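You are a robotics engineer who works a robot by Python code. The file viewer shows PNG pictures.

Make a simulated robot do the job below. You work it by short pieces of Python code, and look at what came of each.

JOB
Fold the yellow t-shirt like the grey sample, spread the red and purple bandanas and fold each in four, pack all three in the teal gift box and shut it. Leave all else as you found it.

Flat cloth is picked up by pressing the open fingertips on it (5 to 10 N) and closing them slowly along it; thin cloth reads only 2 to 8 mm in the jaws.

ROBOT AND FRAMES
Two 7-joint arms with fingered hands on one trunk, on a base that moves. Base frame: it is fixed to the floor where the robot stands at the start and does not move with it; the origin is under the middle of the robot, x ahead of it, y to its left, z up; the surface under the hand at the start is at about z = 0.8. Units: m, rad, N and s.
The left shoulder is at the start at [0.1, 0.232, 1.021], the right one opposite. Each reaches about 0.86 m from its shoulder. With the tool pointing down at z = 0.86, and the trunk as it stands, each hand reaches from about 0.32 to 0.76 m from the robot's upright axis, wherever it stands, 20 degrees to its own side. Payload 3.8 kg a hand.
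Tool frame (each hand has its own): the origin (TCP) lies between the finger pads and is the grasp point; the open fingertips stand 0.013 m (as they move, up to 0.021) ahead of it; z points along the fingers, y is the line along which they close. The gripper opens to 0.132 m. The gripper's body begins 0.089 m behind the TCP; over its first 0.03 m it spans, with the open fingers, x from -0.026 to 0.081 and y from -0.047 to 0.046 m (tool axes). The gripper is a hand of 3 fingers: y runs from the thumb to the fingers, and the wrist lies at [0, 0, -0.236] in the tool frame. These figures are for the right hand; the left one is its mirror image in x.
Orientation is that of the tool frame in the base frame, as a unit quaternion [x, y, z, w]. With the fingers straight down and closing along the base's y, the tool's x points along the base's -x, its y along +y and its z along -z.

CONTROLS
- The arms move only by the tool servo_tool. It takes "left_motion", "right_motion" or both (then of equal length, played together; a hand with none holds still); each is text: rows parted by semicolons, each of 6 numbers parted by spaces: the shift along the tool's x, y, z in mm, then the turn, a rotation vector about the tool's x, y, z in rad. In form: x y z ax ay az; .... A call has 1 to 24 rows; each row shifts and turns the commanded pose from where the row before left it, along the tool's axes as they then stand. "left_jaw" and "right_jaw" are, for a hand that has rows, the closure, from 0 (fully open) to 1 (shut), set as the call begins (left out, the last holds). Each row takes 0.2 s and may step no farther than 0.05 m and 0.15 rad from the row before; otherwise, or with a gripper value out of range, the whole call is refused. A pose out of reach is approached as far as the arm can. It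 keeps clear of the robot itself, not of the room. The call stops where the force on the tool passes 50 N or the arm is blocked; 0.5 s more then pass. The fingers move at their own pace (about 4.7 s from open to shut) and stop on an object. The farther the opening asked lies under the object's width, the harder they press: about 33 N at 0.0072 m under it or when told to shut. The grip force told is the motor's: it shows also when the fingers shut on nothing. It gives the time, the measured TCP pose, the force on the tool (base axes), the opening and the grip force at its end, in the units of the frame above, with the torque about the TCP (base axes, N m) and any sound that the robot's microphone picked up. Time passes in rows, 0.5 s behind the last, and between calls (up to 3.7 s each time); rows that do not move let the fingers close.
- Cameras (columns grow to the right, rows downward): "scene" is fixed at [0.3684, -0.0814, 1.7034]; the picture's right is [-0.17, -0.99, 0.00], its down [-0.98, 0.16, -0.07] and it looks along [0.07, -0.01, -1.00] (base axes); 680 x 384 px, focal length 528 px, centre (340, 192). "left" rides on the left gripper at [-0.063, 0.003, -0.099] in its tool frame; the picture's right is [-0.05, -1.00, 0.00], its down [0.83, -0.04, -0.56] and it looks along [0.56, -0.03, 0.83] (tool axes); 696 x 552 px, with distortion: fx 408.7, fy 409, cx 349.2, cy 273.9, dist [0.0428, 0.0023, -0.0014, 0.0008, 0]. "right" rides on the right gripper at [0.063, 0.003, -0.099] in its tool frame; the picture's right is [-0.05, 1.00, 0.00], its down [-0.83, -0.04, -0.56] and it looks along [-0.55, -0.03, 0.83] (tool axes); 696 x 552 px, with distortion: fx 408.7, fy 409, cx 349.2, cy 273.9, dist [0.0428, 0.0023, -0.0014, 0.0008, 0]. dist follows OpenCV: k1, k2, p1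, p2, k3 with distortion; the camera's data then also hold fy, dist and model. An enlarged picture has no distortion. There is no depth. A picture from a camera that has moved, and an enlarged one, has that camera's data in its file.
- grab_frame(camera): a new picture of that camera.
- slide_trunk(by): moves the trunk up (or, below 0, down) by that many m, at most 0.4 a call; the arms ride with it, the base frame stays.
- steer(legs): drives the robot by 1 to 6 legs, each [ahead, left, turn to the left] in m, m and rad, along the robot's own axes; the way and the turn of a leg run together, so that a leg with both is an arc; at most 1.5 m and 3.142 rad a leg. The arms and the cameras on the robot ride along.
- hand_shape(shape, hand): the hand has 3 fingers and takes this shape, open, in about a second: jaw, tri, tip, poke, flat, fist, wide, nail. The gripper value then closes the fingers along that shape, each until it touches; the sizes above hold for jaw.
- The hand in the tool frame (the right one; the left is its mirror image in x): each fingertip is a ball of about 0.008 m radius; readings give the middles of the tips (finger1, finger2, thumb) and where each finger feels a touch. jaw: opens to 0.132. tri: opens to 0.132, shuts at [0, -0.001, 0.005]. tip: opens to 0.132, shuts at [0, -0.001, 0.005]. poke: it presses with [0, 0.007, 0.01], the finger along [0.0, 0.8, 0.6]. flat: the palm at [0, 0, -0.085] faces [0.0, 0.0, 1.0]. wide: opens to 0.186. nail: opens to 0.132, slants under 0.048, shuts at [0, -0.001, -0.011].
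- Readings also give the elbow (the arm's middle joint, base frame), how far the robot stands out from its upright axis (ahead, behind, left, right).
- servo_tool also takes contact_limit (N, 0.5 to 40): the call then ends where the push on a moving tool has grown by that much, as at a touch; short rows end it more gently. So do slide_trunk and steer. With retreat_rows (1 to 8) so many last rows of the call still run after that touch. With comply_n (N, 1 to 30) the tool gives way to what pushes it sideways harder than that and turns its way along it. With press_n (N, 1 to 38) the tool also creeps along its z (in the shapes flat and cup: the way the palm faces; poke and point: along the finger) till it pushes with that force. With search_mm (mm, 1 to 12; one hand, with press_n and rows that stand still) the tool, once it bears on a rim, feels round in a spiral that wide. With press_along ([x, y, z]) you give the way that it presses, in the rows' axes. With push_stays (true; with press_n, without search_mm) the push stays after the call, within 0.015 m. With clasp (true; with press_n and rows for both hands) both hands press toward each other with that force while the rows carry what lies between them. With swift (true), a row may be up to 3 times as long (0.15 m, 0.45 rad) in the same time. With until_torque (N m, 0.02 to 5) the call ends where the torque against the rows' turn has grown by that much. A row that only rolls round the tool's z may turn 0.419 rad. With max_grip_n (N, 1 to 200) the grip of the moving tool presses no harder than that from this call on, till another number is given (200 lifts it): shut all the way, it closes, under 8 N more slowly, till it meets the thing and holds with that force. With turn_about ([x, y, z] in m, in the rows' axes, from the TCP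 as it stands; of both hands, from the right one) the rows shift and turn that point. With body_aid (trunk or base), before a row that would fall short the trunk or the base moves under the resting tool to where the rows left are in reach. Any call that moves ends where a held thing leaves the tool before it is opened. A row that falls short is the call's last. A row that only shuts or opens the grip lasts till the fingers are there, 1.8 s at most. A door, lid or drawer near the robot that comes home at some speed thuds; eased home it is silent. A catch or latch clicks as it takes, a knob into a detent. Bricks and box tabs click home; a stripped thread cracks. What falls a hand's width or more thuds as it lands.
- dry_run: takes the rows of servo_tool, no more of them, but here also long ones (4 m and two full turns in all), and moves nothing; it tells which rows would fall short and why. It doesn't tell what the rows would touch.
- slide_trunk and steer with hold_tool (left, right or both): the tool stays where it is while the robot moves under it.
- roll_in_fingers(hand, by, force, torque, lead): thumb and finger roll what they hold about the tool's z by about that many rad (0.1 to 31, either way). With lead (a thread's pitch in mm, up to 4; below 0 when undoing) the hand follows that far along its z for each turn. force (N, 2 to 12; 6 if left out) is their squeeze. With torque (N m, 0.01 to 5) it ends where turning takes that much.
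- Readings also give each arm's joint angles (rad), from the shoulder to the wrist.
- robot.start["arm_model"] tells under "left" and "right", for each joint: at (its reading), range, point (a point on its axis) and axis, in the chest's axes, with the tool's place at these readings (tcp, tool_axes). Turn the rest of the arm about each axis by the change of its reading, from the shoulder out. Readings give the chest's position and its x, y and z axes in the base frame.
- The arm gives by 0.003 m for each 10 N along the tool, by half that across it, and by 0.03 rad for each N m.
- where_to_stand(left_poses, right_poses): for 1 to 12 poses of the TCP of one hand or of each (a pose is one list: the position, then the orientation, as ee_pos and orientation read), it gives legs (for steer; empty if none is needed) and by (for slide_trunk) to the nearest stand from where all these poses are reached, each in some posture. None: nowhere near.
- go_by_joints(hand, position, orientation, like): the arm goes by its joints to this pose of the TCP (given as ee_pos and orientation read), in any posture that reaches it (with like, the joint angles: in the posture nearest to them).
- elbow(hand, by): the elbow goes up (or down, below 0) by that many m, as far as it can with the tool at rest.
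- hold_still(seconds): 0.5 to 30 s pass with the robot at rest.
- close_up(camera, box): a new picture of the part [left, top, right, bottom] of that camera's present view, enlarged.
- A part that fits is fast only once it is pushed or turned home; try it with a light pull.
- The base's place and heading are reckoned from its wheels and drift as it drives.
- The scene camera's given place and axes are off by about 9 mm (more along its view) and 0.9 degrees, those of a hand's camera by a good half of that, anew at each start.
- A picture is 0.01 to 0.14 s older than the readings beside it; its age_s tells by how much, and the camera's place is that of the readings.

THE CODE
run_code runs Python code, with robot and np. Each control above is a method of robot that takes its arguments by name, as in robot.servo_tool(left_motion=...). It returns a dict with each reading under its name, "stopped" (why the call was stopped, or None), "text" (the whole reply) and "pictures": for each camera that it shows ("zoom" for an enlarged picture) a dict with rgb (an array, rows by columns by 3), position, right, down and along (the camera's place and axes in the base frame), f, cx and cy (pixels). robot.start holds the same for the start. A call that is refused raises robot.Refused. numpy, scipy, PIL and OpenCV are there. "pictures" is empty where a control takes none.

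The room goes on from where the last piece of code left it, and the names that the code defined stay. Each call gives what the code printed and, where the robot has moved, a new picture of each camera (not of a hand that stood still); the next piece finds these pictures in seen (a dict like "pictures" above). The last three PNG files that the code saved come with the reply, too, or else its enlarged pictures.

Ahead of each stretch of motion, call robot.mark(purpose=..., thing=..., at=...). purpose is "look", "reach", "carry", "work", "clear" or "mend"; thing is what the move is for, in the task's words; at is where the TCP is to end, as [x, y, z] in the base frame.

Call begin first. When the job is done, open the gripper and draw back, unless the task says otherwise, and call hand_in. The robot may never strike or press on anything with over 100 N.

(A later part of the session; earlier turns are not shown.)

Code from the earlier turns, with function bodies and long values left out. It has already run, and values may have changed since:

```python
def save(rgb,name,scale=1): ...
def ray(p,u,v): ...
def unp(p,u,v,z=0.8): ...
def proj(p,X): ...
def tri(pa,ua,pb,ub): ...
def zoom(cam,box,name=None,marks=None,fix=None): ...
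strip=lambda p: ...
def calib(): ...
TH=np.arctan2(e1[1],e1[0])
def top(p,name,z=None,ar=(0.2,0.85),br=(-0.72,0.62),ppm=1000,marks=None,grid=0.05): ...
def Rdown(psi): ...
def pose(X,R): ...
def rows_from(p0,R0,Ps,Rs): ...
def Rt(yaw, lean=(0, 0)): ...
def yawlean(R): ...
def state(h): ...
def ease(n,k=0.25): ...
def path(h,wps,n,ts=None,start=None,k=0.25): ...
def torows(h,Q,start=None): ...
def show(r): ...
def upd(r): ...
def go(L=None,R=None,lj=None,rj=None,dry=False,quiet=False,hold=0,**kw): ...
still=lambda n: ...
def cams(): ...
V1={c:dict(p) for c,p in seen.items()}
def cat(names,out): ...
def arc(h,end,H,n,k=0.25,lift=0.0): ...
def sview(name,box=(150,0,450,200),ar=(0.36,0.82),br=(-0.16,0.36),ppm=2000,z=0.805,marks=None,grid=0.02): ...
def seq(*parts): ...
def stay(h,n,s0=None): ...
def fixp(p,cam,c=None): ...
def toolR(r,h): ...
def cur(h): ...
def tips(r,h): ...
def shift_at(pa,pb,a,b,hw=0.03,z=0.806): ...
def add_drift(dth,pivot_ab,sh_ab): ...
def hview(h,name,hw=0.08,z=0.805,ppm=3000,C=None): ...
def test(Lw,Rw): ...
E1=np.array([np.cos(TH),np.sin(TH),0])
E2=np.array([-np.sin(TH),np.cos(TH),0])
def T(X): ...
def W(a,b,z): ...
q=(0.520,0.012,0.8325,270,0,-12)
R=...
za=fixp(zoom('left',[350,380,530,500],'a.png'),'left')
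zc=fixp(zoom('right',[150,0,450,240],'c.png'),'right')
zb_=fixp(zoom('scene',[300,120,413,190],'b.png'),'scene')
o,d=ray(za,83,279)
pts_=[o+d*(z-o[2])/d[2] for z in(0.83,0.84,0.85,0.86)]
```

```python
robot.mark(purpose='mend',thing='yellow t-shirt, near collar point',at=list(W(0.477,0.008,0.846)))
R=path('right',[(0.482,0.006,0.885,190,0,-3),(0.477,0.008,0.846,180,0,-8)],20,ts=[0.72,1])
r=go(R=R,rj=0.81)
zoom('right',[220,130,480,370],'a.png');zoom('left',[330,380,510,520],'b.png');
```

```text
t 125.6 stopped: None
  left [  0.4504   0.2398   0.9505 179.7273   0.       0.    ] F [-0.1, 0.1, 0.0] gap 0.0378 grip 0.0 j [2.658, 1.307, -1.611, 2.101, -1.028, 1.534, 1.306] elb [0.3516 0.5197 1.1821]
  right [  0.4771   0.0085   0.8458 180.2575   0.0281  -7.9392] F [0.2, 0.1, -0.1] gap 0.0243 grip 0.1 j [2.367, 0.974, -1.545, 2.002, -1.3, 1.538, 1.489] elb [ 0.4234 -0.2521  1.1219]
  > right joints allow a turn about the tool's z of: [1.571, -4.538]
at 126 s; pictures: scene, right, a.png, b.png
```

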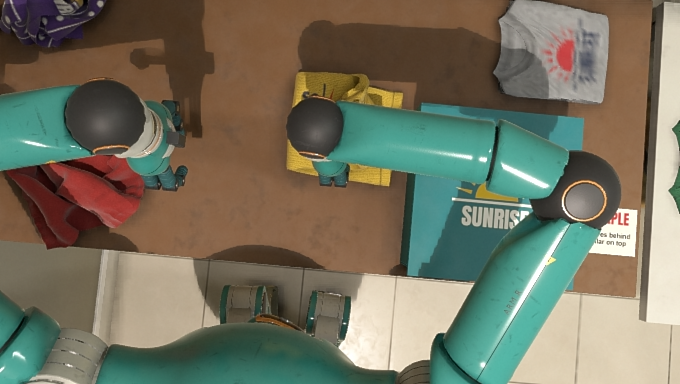

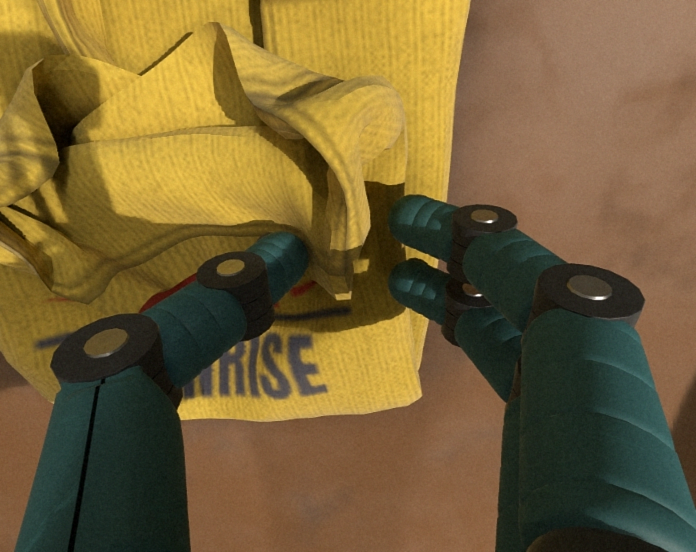

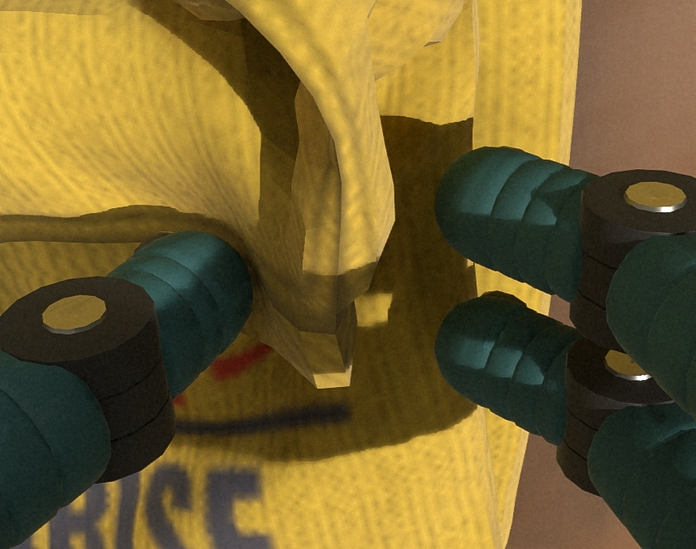

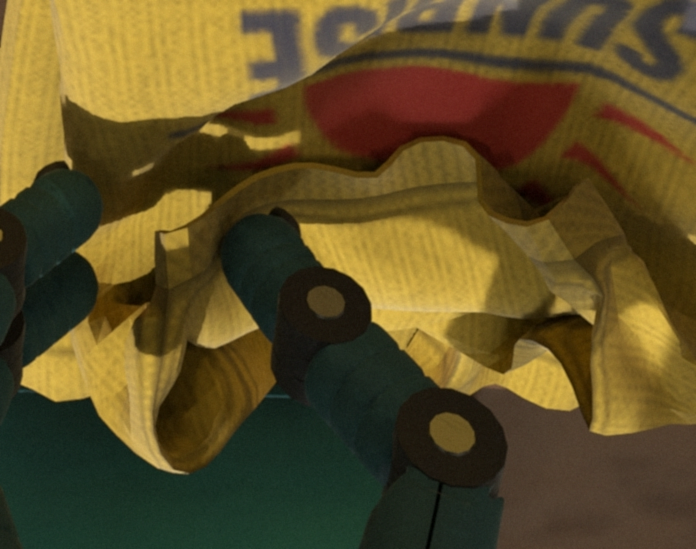

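```python
robot.mark(purpose='mend',thing='yellow t-shirt, turn collar forward',at=list(W(0.47,-0.07,0.865)))
R=seq(stay('right',6),path('right',[(0.474,-0.005,0.88,180,0,-3),(0.468,-0.04,0.90,180,0,6),(0.464,-0.068,0.872,180,0,12)],14))
r=go(R=R,rj=1)
zoom('left',[300,330,580,552],'b.png');
```

```text
t 131.5 stopped: None
  left [  0.4504   0.2398   0.9505 179.7273   0.       0.    ] F [0.1, 0.2, 0.3] gap 0.0378 grip 0.0 j [2.658, 1.307, -1.611, 2.101, -1.028, 1.534, 1.306] elb [0.3516 0.5197 1.1821]
  right [  0.4637  -0.0681   0.8714 179.7998   0.2013  11.9877] F [0.2, 0.2, -0.1] gap 0.0 grip 32.8 j [2.218, 1.485, -1.389, 2.204, -1.201, 1.337, 1.194] elb [ 0.3261 -0.3864  1.1048]
  > right joints allow a turn about the tool's z of: [1.745, -4.189]
at 131 s; pictures: scene, right, b.png
```

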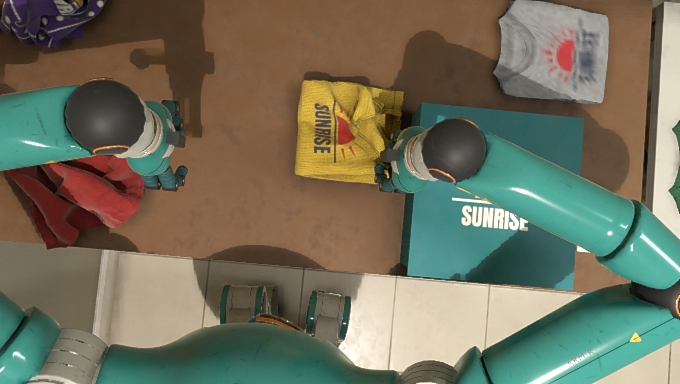

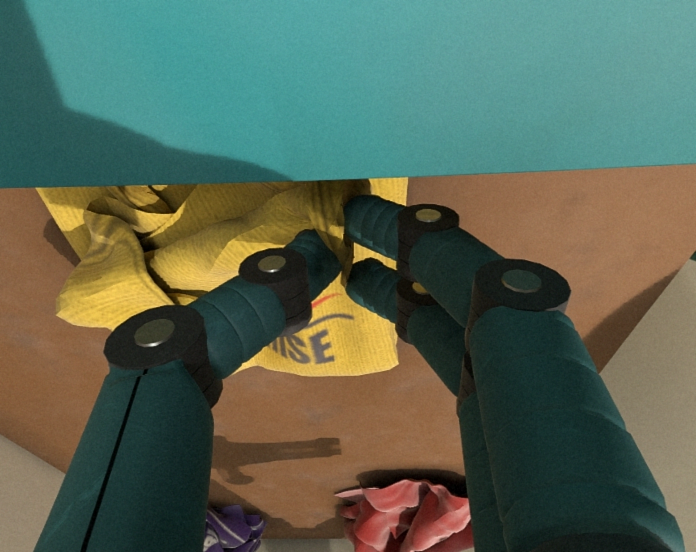

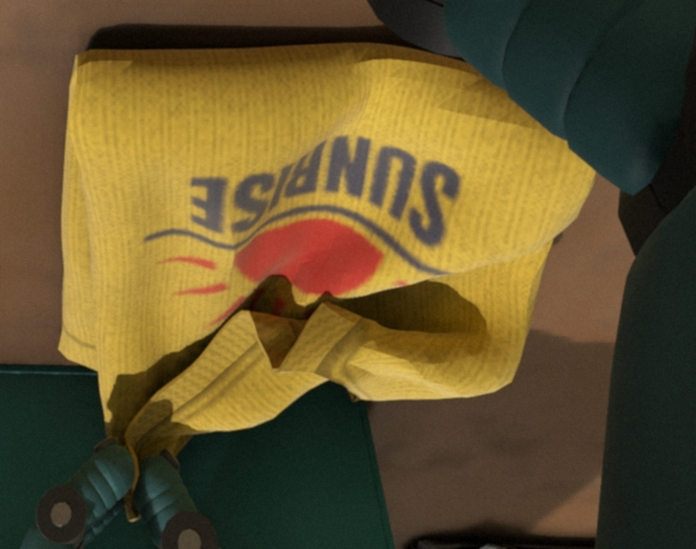

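```python
sview('a.png',box=(270,55,440,205),ar=(0.40,0.66),br=(-0.14,0.14),ppm=3000,z=0.82);
```

```text
at 131 s; pictures: a.png
```

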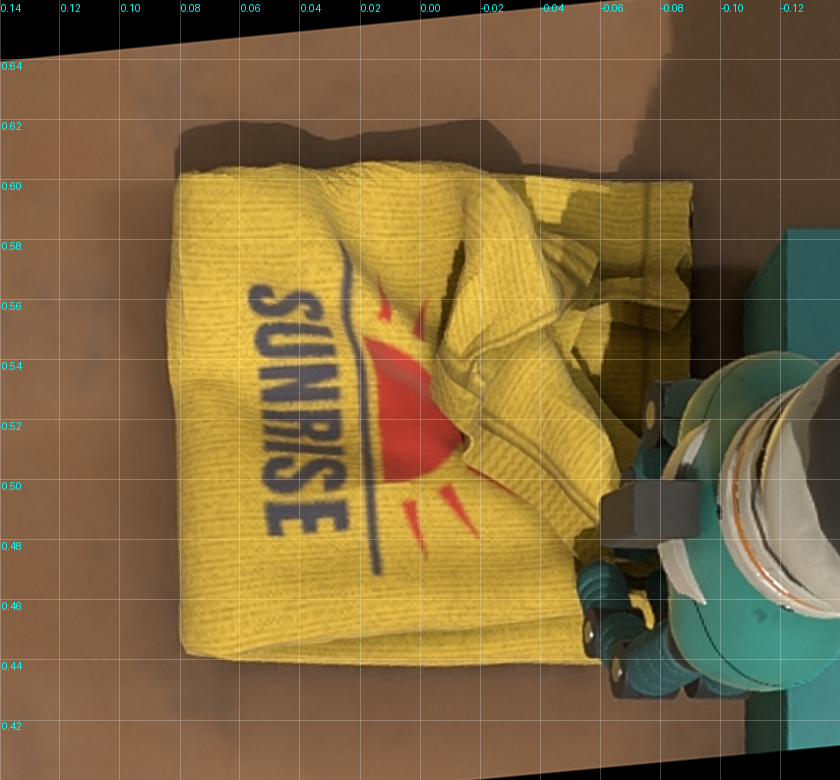

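```python
q=(0.467,-0.076,0.848,180,0,3)
r=go(R=path('right',[q],6))
robot.mark(purpose='mend',thing='yellow t-shirt, far collar point',at=list(W(0.535,-0.015,0.90)))
R=seq(stay('right',4),path('right',[(0.467,-0.074,0.885,180,0,3),(0.50,-0.05,0.91,180,0,0),(0.53,-0.03,0.915,180,0,0)],12))
r=go(R=R,rj=0.76)
za=fixp(zoom('left',[300,330,580,552],'a.png'),'left'); zc=fixp(zoom('right',[150,60,530,380],'c.png'),'right')
```

```text
t 133.1 stopped: None
  left [  0.4504   0.2397   0.9505 179.7273   0.       0.    ] F [0.0, 0.1, 0.3] gap 0.0378 grip 0.0 j [2.658, 1.307, -1.611, 2.103, -1.028, 1.534, 1.306] elb [0.3517 0.5197 1.183 ]
  right [  0.4664  -0.076    0.8485 179.8879   0.0719   3.1162] F [0.1, 0.2, 0.0] gap 0.0 grip 32.8 j [2.251, 1.389, -1.471, 2.196, -1.293, 1.417, 1.272] elb [ 0.3496 -0.3654  1.1071]
  > right joints allow a turn about the tool's z of: [1.745, -4.189]
t 137.4 stopped: None
  left [  0.4505   0.2397   0.9505 179.7273   0.1606   0.0214] F [0.0, 0.0, 0.3] gap 0.0378 grip 0.0 j [2.658, 1.307, -1.611, 2.101, -1.028, 1.534, 1.306] elb [0.3515 0.5198 1.1821]
  right [  0.5307  -0.0298   0.9148 179.8186  -0.2086  -0.273 ] F [0.1, 0.0, 0.0] gap 0.0326 grip 0.0 j [2.379, 1.14, -1.442, 1.829, -1.208, 1.604, 1.203] elb [ 0.3956 -0.298   1.1321]
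  > right joints allow a turn about the tool's z of: [1.92, -4.189]
at 137 s; pictures: scene, right, a.png, c.png
```

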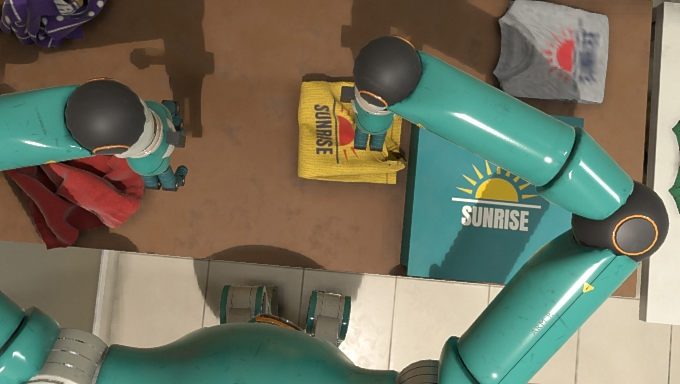

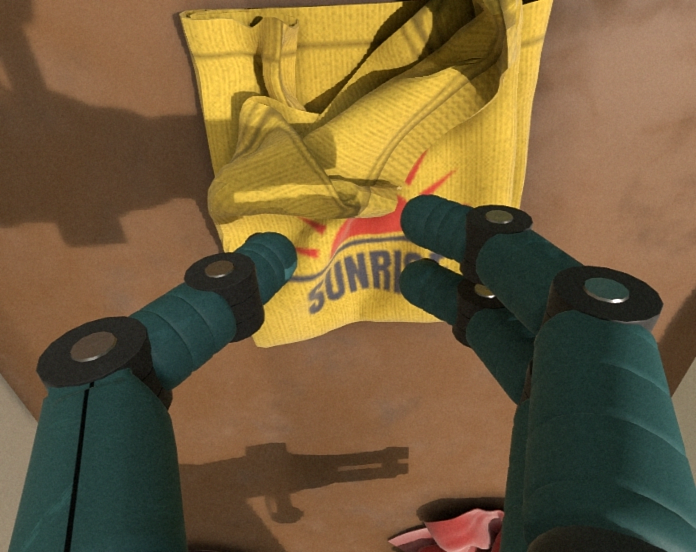

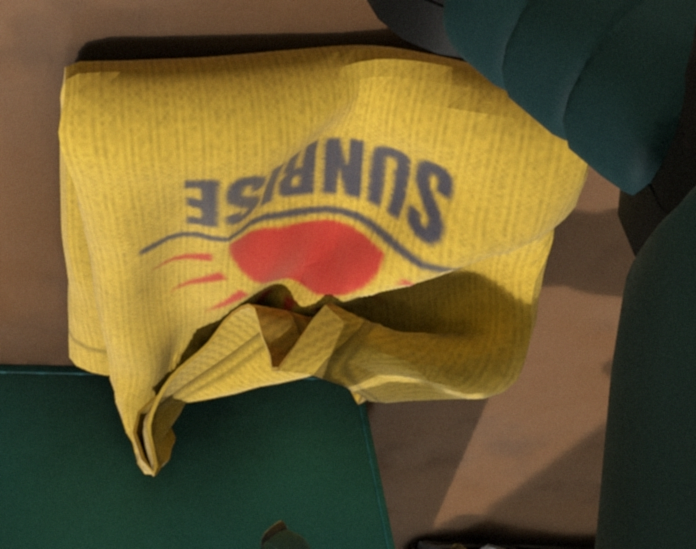

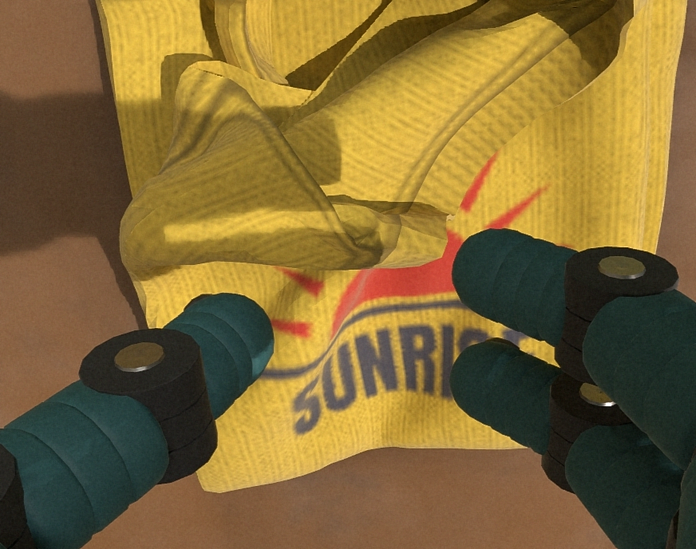

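```python
for nm,l,rr in [('far pt',(332,303),(443,255)),('far pt b',(332,303),(400,268)),('seam',(362,322),(378,265)),('sun far',(383,245),(335,315)),('horizon far end',(445,269),(258,372)),('sun near',(231,240),(500,290)),('ray tip',(175,290),(497,152)),('corner',(505,395),(130,215))]:
    X,e=tri(za,l,zc,rr); print(nm,T(X),round(e,4))
zb_=fixp(zoom('scene',[300,70,420,190],'b.png'),'scene')
```

```text
far pt [ 0.5189 -0.0067  0.8446] 0.0196
far pt b [ 0.5247 -0.0051  0.8446] 0.0077
seam [ 0.5324 -0.008   0.8492] 0.0114
sun far [0.5422 0.0135 0.8349] 0.004
horizon far end [0.561  0.0216 0.8493] 0.0032
sun near [0.4929 0.0092 0.832 ] 0.0033
ray tip [ 0.4858 -0.03    0.8228] 0.0136
corner [ 0.5863 -0.03    0.8593] 0.0038
at 137 s; pictures: b.png
```

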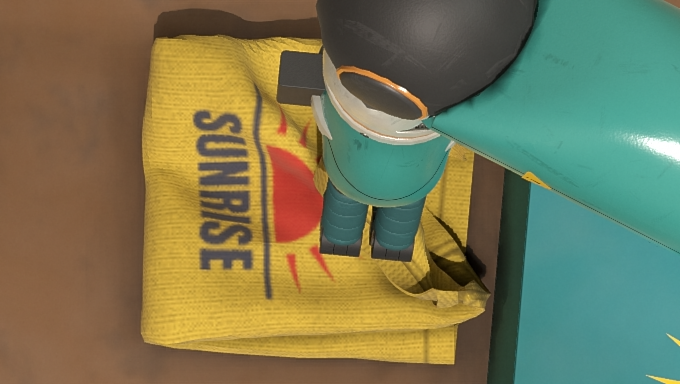

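```python
R=path('right',[(0.538,-0.008,0.888,106,0,-8),(0.538,-0.012,0.849,100,0,-10)],18,ts=[0.7,1])
r=go(R=R,rj=0.78)
zoom('right',[220,130,480,370],'a.png');zoom('left',[340,380,540,530],'b.png');
```

```text
Traceback (most recent call last):
  File "code56", line 2, in <module>
    r=go(R=R,rj=0.78)
  File "code5", line 66, in go
    r=robot.servo_tool(**a,**kw)
Refused: row 4 steps farther than a row can; nothing moved
at 137 s; pictures: scene
```

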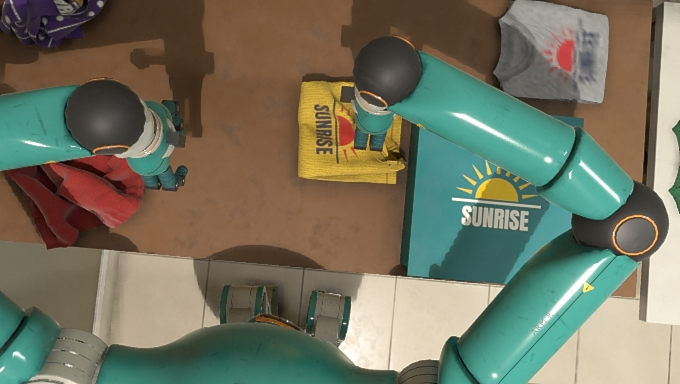

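```python
def maxstep(h,Q,start=None):
    A=np.array([[float(x) for x in row.split()] for row in torows(h,Q,start).split(';')]); return np.linalg.norm(A[:,:3],axis=1).max(),np.linalg.norm(A[:,3:],axis=1).max()
R=path('right',[(0.538,-0.008,0.888,108,0,-8),(0.538,-0.012,0.849,100,0,-10)],20,ts=[0.76,1],k=0.15); print(maxstep('right',R))
r=go(R=R,rj=0.78)
zoom('right',[220,130,480,370],'a.png');zoom('left',[340,380,540,530],'b.png');
```

```text
(np.float64(10.55104734137801), np.float64(0.12455179645432658))
t 141.7 stopped: None
  left [  0.4505   0.2398   0.9504 179.7273   0.       0.    ] F [-0.1, -0.1, 0.4] gap 0.0378 grip 0.0 j [2.66, 1.307, -1.611, 2.101, -1.026, 1.536, 1.306] elb [0.3515 0.5198 1.1821]
  right [  0.5377  -0.0124   0.8492 100.2356   0.1511  -9.9697] F [0.0, -0.2, 0.2] gap 0.0288 grip 0.0 j [2.438, 0.958, -1.691, 1.794, -1.278, 1.515, 2.665] elb [ 0.4205 -0.2447  1.137 ]
  > right joints allow a turn about the tool's z of: [0.349, -5.585]
at 142 s; pictures: scene, right, a.png, b.png
```

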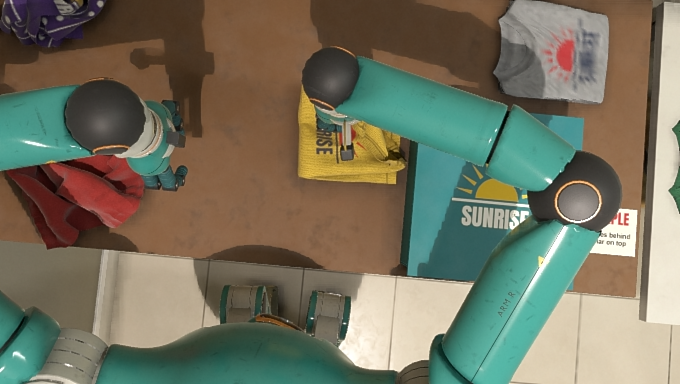

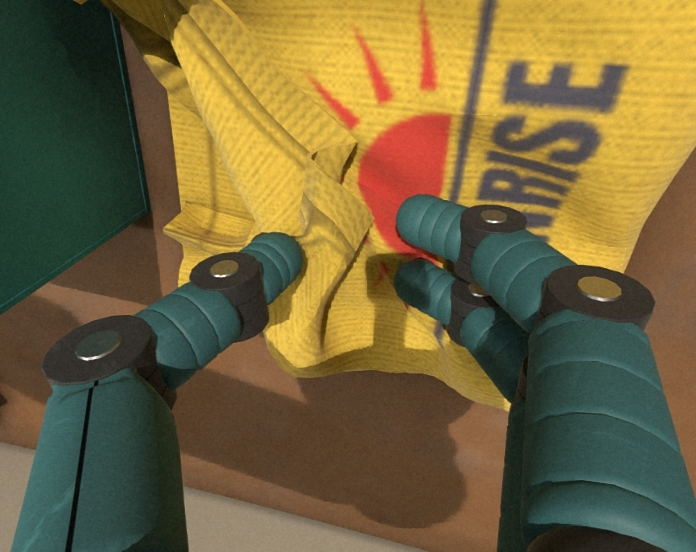

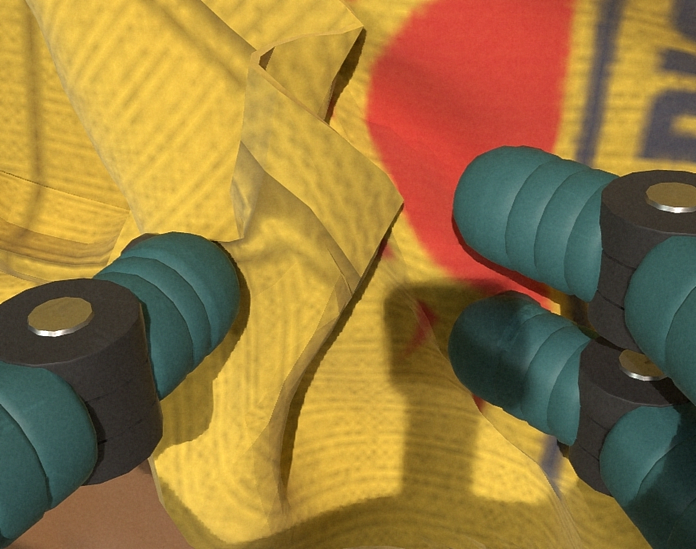

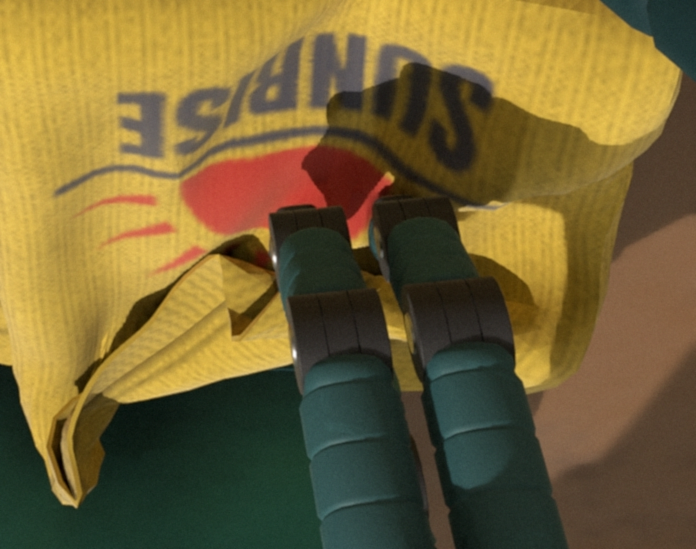

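```python
q=(0.537,-0.008,0.846,100,0,-10)
R=seq(path('right',[q],3),stay('right',4,q),path('right',[(0.541,-0.018,0.875,112,0,-6),(0.552,-0.04,0.893,135,0,0)],9,start=q)); print(maxstep('right',R))
r=go(R=R,rj=1)
zoom('left',[300,330,580,552],'b.png');
```

```text
(np.float64(11.8980712722693), np.float64(0.0857751712327058))
t 145.4 stopped: None
  left [  0.4505   0.2399   0.9504 179.7273   0.       0.    ] F [-0.1, 0.2, 0.3] gap 0.0378 grip 0.0 j [2.658, 1.307, -1.611, 2.101, -1.028, 1.534, 1.306] elb [0.3515 0.5198 1.1821]
  right [  0.5521  -0.0395   0.8924 134.96    -0.1152   0.1981] F [0.1, -0.3, 0.1] gap 0.0 grip 2.8 j [2.4, 1.14, -1.559, 1.778, -1.216, 1.52, 1.906] elb [ 0.3953 -0.2969  1.1329]
  > right joints allow a turn about the tool's z of: [1.396, -4.887]
at 146 s; pictures: scene, right, b.png
```

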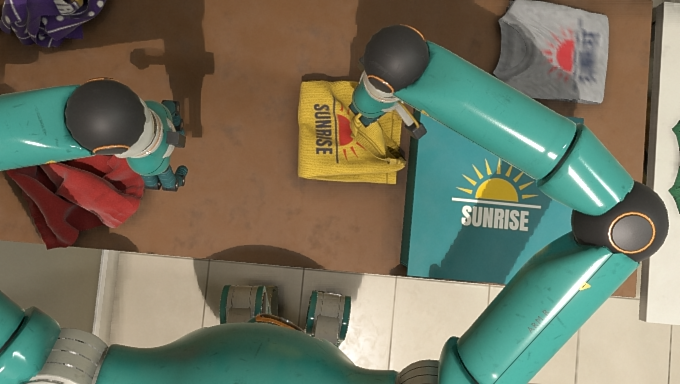

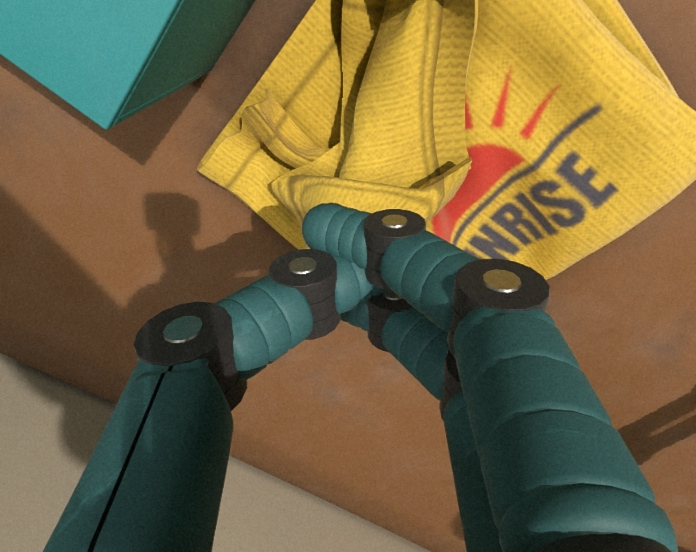

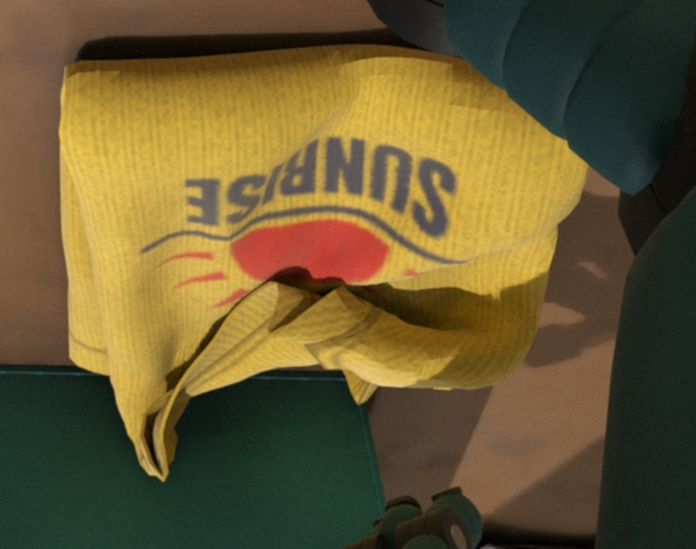

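```python
za=fixp(zoom('left',[380,400,540,520],'a.png'),'left'); zc=fixp(zoom('right',[240,60,540,300],'c.png'),'right'); zb_=fixp(zoom('scene',[300,70,420,190],'b.png'),'scene')
def epi(pa,uv,pb,zs=(0.82,0.83,0.84,0.85,0.86,0.87)):
    o,d=ray(pa,*uv); P=np.array([o+d*(z-o[2])/d[2] for z in zs])
    for X,u in zip(T(P),proj(pb,P)): print('  ',X,u.round())
```

```text
at 148 s; pictures: a.png, c.png, b.png
```

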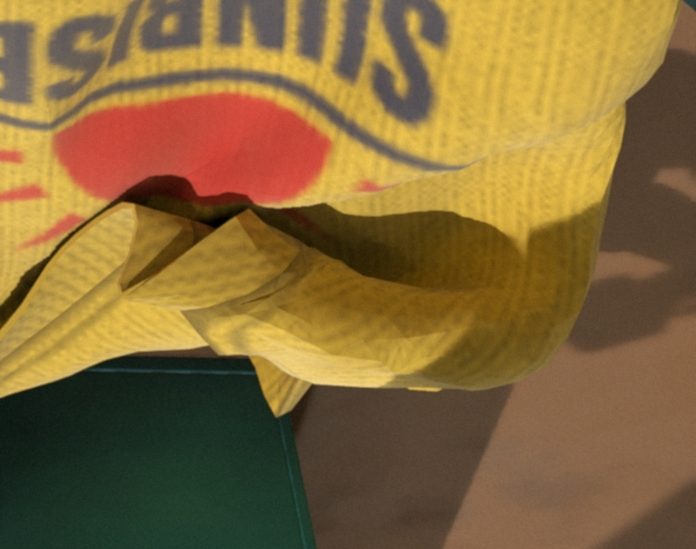

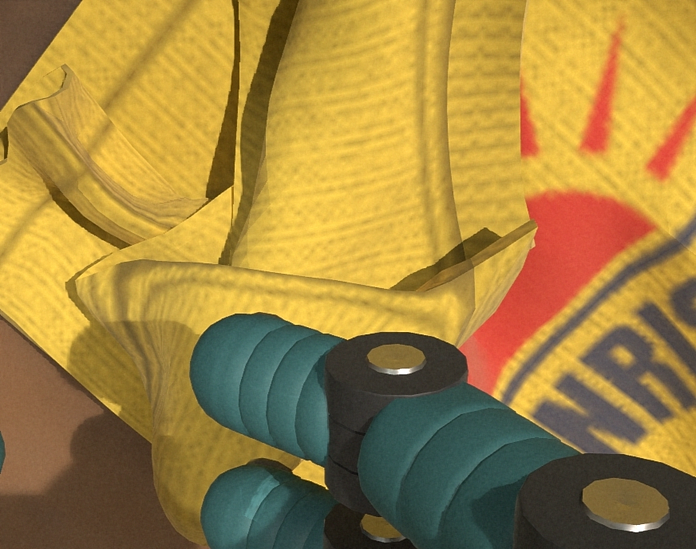

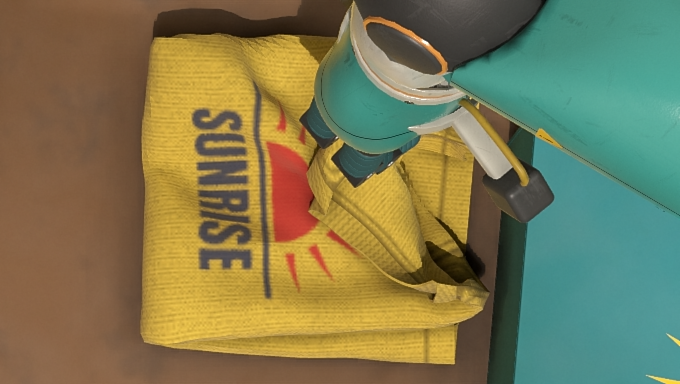

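```python
print('collar pt (left->scene)'); epi(za,(247,209),zb_)
print('collar pt (left->right)'); epi(za,(247,209),zc)
print('band kink (left->right)'); epi(za,(122,288),zc)
print('seam start (left->right)'); epi(za,(183,312),zc)
print('right ridge pts ->left'); 
for uv in((420,294),(300,280),(180,262),(78,282),(532,224)): print(uv); epi(zc,uv,za,(0.84,0.85,0.86,0.87))
```

```text
collar pt (left->scene)
   [ 0.5402 -0.0311  0.82  ] [358. 169.]
   [ 0.536  -0.0165  0.83  ] [331. 170.]
   [ 0.5319 -0.0018  0.84  ] [302. 172.]
   [0.5277 0.0128 0.85  ] [274. 174.]
   [0.5236 0.0275 0.86  ] [244. 175.]
   [0.5195 0.0421 0.87  ] [214. 177.]
collar pt (left->right)
   [ 0.5402 -0.0311  0.82  ] [319. 221.]
   [ 0.536  -0.0165  0.83  ] [396. 275.]
   [ 0.5319 -0.0018  0.84  ] [478. 332.]
   [0.5277 0.0128 0.85  ] [563. 391.]
   [0.5236 0.0275 0.86  ] [654. 455.]
   [0.5195 0.0421 0.87  ] [750. 522.]
band kink (left->right)
   [ 0.5176 -0.0607  0.82  ] [285.   3.]
   [ 0.5145 -0.0447  0.83  ] [373.  68.]
   [ 0.5113 -0.0288  0.84  ] [465. 137.]
   [ 0.5081 -0.0128  0.85  ] [561. 209.]
   [0.505  0.0031 0.86  ] [663. 284.]
   [0.5018 0.019  0.87  ] [769. 364.]
seam start (left->right)
   [ 0.5322 -0.0691  0.82  ] [190.  38.]
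   [ 0.5284 -0.0528  0.83  ] [278. 101.]
   [ 0.5246 -0.0365  0.84  ] [370. 168.]
   [ 0.5208 -0.0202  0.85  ] [468. 238.]
   [ 0.517  -0.0038  0.86  ] [570. 311.]
   [0.5132 0.0125 0.87  ] [677. 389.]
right ridge pts ->left
(420, 294)
   [ 0.5339 -0.0147  0.84  ] [247. 249.]
   [ 0.5321 -0.0188  0.85  ] [243. 310.]
   [ 0.5303 -0.023   0.86  ] [239. 372.]
   [ 0.5285 -0.0271  0.87  ] [235. 437.]
(300, 280)
   [ 0.5459 -0.0319  0.84  ] [292. 302.]
   [ 0.5433 -0.035   0.85  ] [286. 358.]
   [ 0.5408 -0.038   0.86  ] [280. 417.]
   [ 0.5382 -0.0411  0.87  ] [274. 478.]
(180, 262)
   [ 0.5571 -0.0493  0.84  ] [331. 352.]
   [ 0.5538 -0.0512  0.85  ] [324. 405.]
   [ 0.5505 -0.0532  0.86  ] [316. 460.]
   [ 0.5472 -0.0551  0.87  ] [308. 517.]
(78, 282)
   [ 0.5715 -0.0601  0.84  ] [390. 383.]
   [ 0.5672 -0.0613  0.85  ] [380. 433.]
   [ 0.563  -0.0626  0.86  ] [370. 486.]
   [ 0.5588 -0.0638  0.87  ] [359. 541.]
(532, 224)
   [ 0.5131 -0.0099  0.84  ] [144. 231.]
   [ 0.5127 -0.0143  0.85  ] [145. 293.]
   [ 0.5123 -0.0188  0.86  ] [146. 357.]
   [ 0.5118 -0.0233  0.87  ] [148. 423.]
at 148 s; pictures: none, as the robot has not moved
```

```python
R=path('right',[(0.558,-0.02,0.88,100,0,-15),(0.56,-0.019,0.8425,90,0,-20)],16,ts=[0.65,1],k=0.2); print(maxstep('right',R))
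t=go(R=R,dry=True)
if 'every row' in t:
    r=go(R=R,rj=0.78,hold=2); print(r.get('right_mean force'))
    zoom('right',[220,130,480,370],'a.png');zoom('left',[380,400,540,520],'b.png');
```

```text
(np.float64(9.164267564841175), np.float64(0.08558434436273961))
every row is in reach
right fingertips at the last pose, as now bent (base frame): [[0.523, -0.162, 0.837], [0.546, -0.168, 0.837], [0.527, -0.192, 0.848]]
t 154.2 stopped: None
  left [  0.4504   0.2398   0.9505 179.7273   0.       0.    ] F [0.0, -0.1, 0.4] gap 0.0378 grip 0.1 j [2.66, 1.307, -1.611, 2.101, -1.026, 1.536, 1.306] elb [0.3515 0.5198 1.1821]
  right [  0.5599  -0.0192   0.8435  90.2407   0.3019 -19.9596] F [0.3, -0.3, 0.2] gap 0.0285 grip 0.0 j [2.461, 0.824, -1.77, 1.646, -1.306, 1.618, 2.805] elb [ 0.434  -0.2028  1.138 ]
  > right joints allow a turn about the tool's z of: [0.175, -5.76]
[0.23, -0.22, 0.15]
at 155 s; pictures: scene, right, a.png, b.png
```

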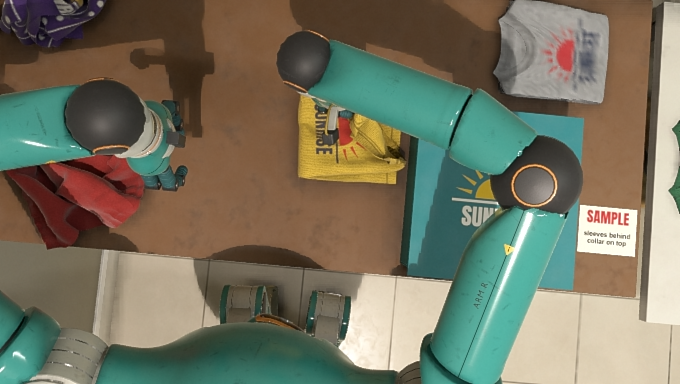

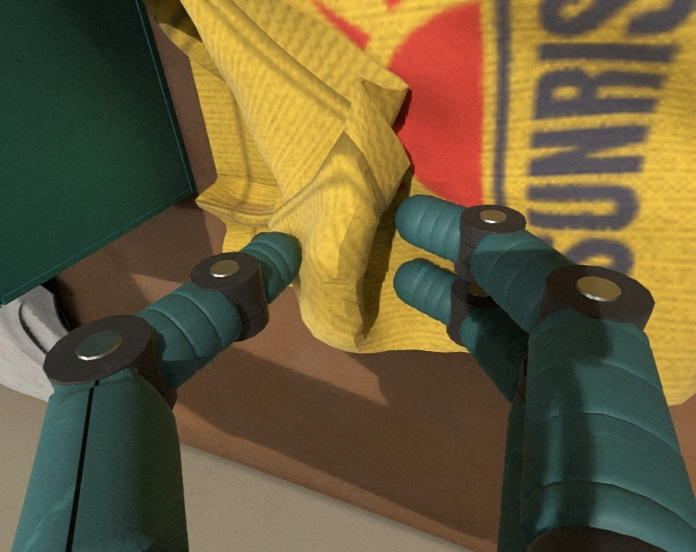

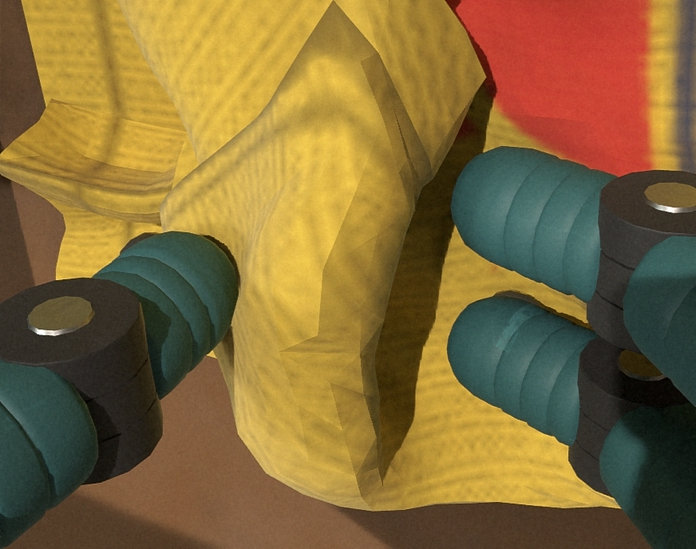

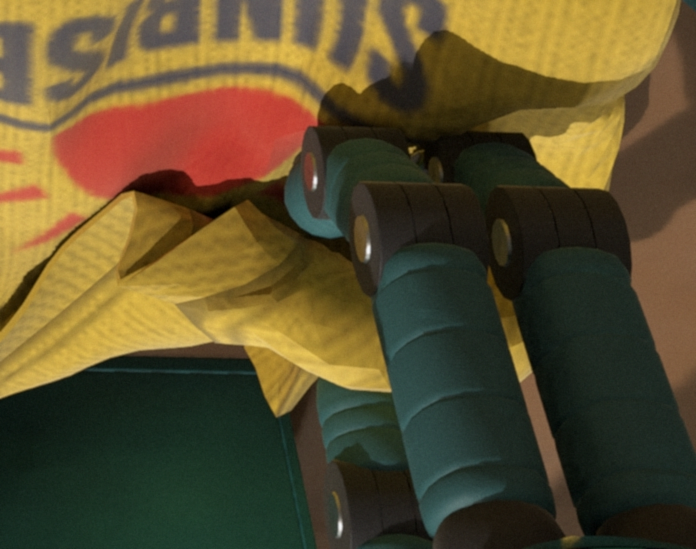

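```python
q=(0.555,-0.021,0.8425,90,0,-20)
R=seq(path('right',[q],3),stay('right',4,q),path('right',[(0.558,-0.03,0.87,105,0,-12),(0.57,-0.058,0.885,140,0,3)],11,start=q)); print(maxstep('right',R))
r=go(R=R,rj=1)
zoom('left',[300,330,580,552],'b.png');
```

```text
(np.float64(10.618031832689145), np.float64(0.10621986631511075))
t 162.4 stopped: None
  left [  0.4506   0.2399   0.9504 179.7273   0.       0.    ] F [0.2, 0.1, -0.2] gap 0.0378 grip 0.0 j [2.656, 1.307, -1.613, 2.103, -1.03, 1.532, 1.306] elb [0.3515 0.5199 1.1831]
  right [  0.57    -0.0578   0.8841 139.6369  -0.0645   3.0864] F [0.0, -0.1, -0.1] gap 0.0 grip 33.1 j [2.349, 1.187, -1.55, 1.735, -1.222, 1.484, 1.73] elb [ 0.3897 -0.3122  1.1229]
  > right joints allow a turn about the tool's z of: [1.571, -4.712]
at 163 s; pictures: scene, right, b.png
```

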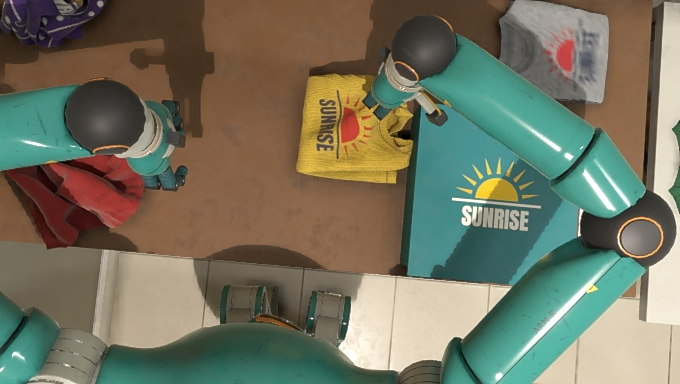

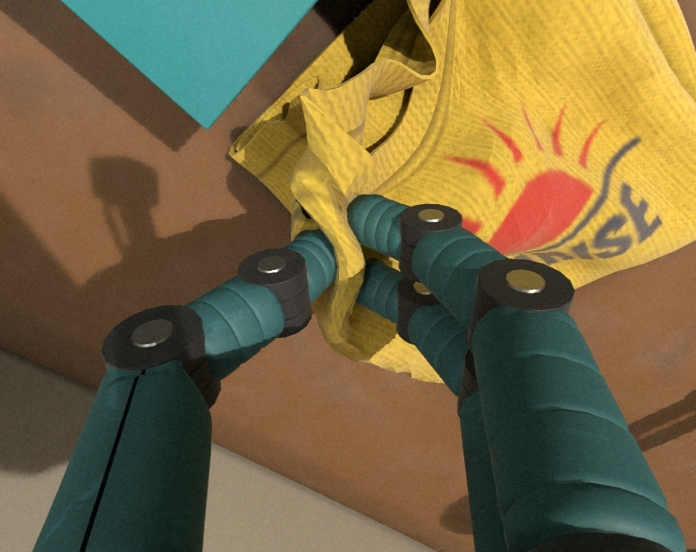

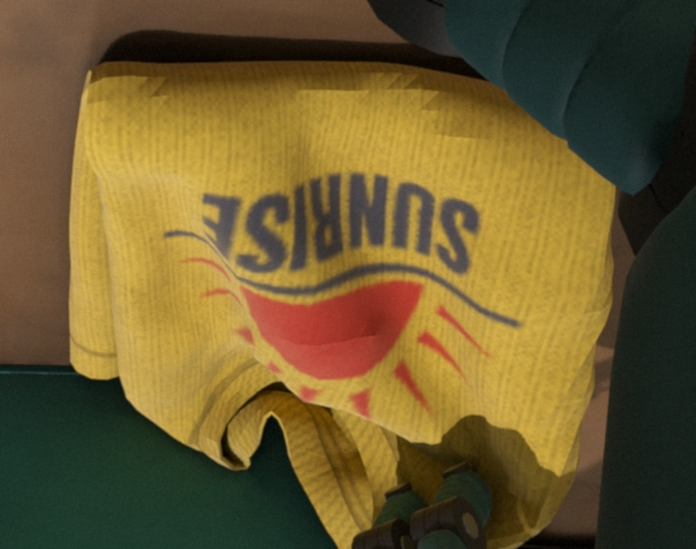

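```python
sview('a.png',box=(270,55,440,205),ar=(0.40,0.66),br=(-0.14,0.14),ppm=3000,z=0.825);
```

```text
at 163 s; pictures: a.png
```

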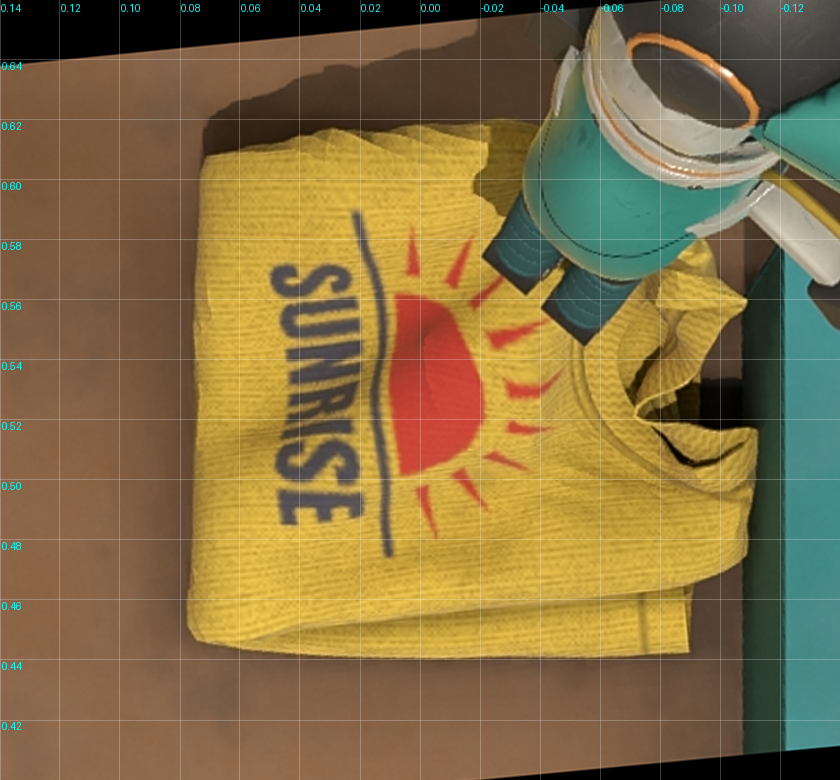

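```python
q=(0.568,-0.06,0.848,150,0,3)
r=go(R=path('right',[q],7))
robot.mark(purpose='clear',thing='yellow t-shirt',at=list(W(0.55,-0.06,0.92)))
R=seq(stay('right',5),path('right',[(0.57,-0.06,0.885,152,0,2),(0.60,-0.055,0.92,170,0,0)],10))
r=go(R=R,rj=0.76)
sview('a.png',box=(270,55,440,205),ar=(0.40,0.66),br=(-0.14,0.14),ppm=3000,z=0.825);zoom('left',[300,330,580,552],'b.png');
```

```text
t 164.2 stopped: None
  left [  0.4505   0.2398   0.9504 179.7273   0.       0.    ] F [0.3, 0.1, 0.0] gap 0.0378 grip 0.1 j [2.656, 1.307, -1.613, 2.103, -1.03, 1.532, 1.306] elb [0.3515 0.5199 1.1831]
  right [  0.5678  -0.0604   0.8478 149.8692  -0.311    2.6561] F [0.2, -0.5, 0.0] gap 0.0 grip 32.4 j [2.278, 1.187, -1.555, 1.775, -1.281, 1.431, 1.571] elb [ 0.3931 -0.3164  1.106 ]
  > right joints allow a turn about the tool's z of: [1.396, -4.538]
t 168.3 stopped: None
  left [  0.4504   0.2398   0.9505 179.7273   0.1606   0.0214] F [0.4, -0.1, 0.1] gap 0.0378 grip 0.0 j [2.658, 1.307, -1.611, 2.103, -1.028, 1.534, 1.306] elb [0.3515 0.5199 1.1831]
  right [  0.5997  -0.0553   0.9202 170.2515   0.3238   0.016 ] F [0.2, -0.1, 0.0] gap 0.0323 grip 0.0 j [2.384, 1.093, -1.506, 1.55, -1.23, 1.62, 1.133] elb [ 0.4042 -0.2854  1.1309]
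  > right joints allow a turn about the tool's z of: [1.92, -4.189]
at 168 s; pictures: scene, right, a.png, b.png
```

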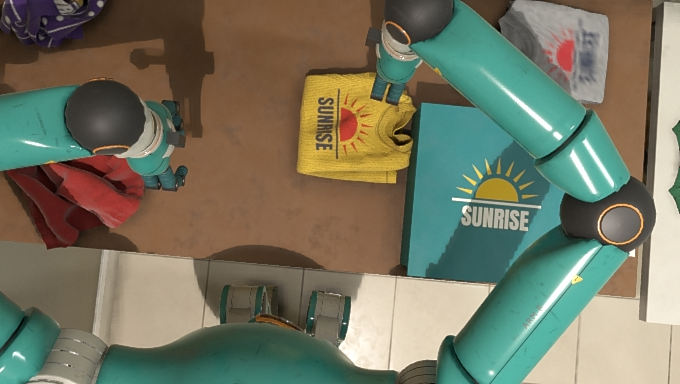

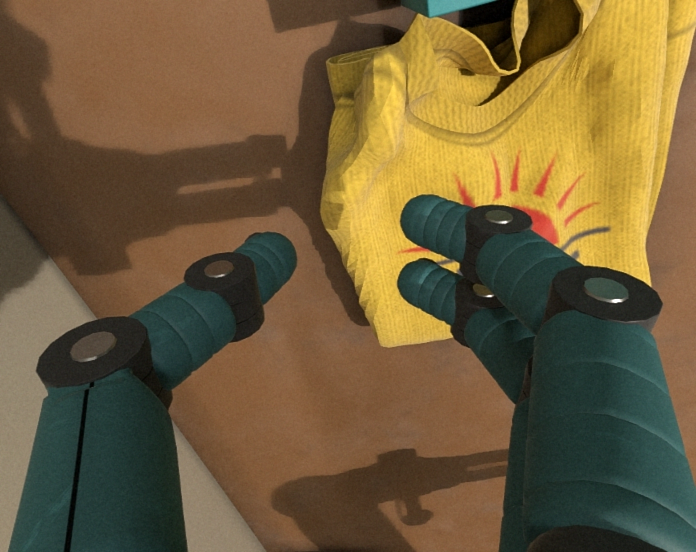

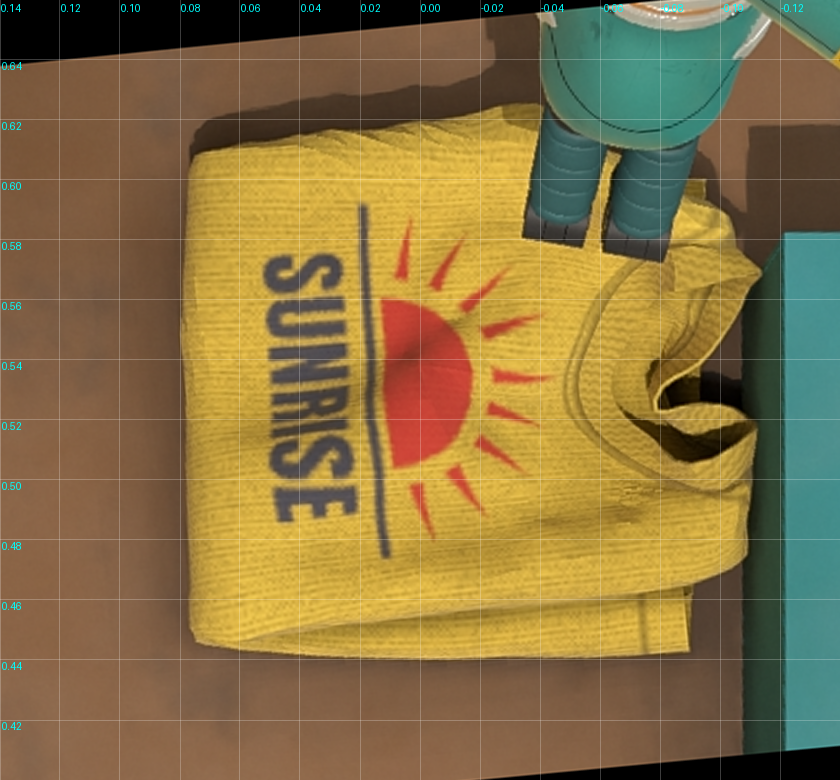

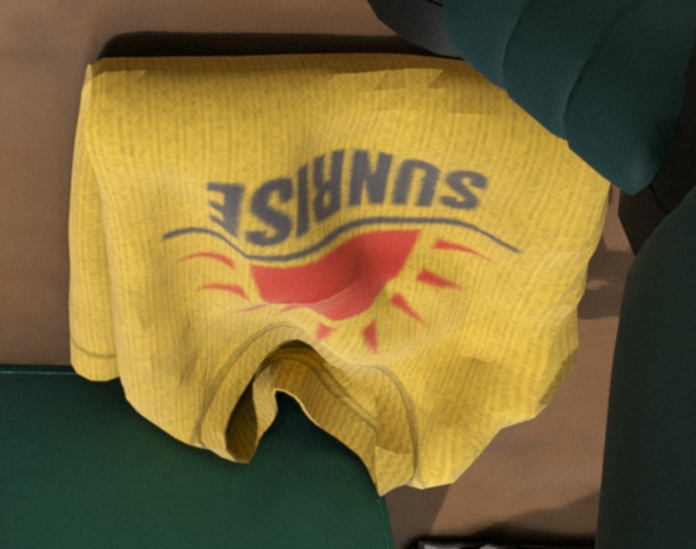

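```python
import os
fs=sorted(os.listdir('.')); print(len(fs),[f for f in fs if 'scene' in f][-40:])
zoom('scene',[0,95,170,255],'a.png'); zoom('scene',[0,0,113,64],'b.png'); zoom('right',[330,440,620,552],'c.png');
```

```text
12 []
at 168 s; pictures: a.png, b.png, c.png
```

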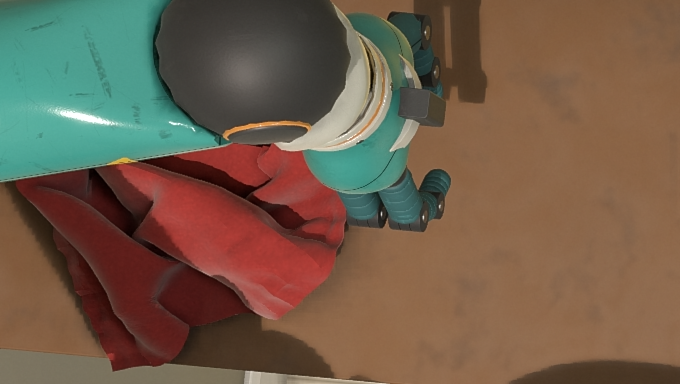

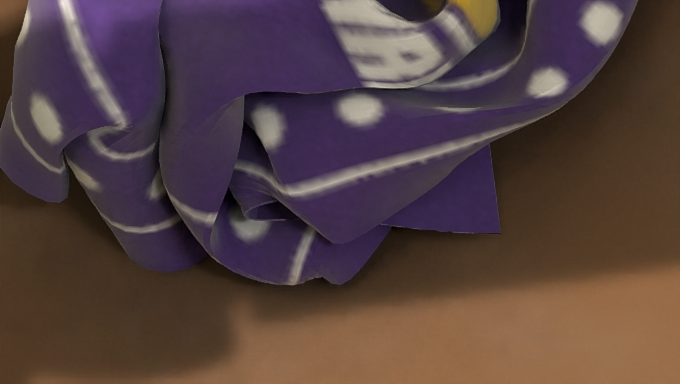

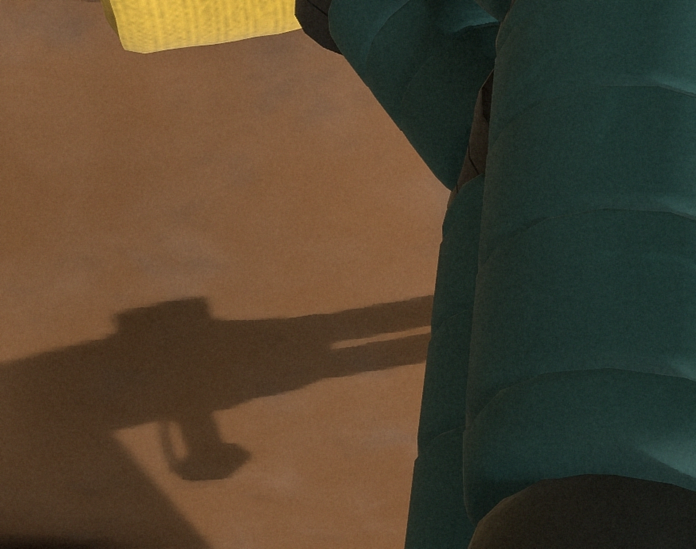

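```python
kw=dict(z=0.81,ar=(0.26,0.56),br=(0.30,0.62),ppm=2000,grid=0.04)
top(fixp(V1['scene'],'scene'),'l.png',**kw); top(fixp(zoom('scene',[0,95,170,255]),'scene'),'r.png',**kw); cat(['l.png','r.png'],'a.png')
go(path('left',[(0.62,0.33,0.98,120,0,0)],6),dry=True);
```

```text
every row is in reach
left fingertips at the last pose, as now bent (base frame): [[0.69, 0.183, 0.975], [0.666, 0.177, 0.975], [0.692, 0.128, 0.976]]
at 168 s; pictures: scene, l.png, r.png, a.png
```

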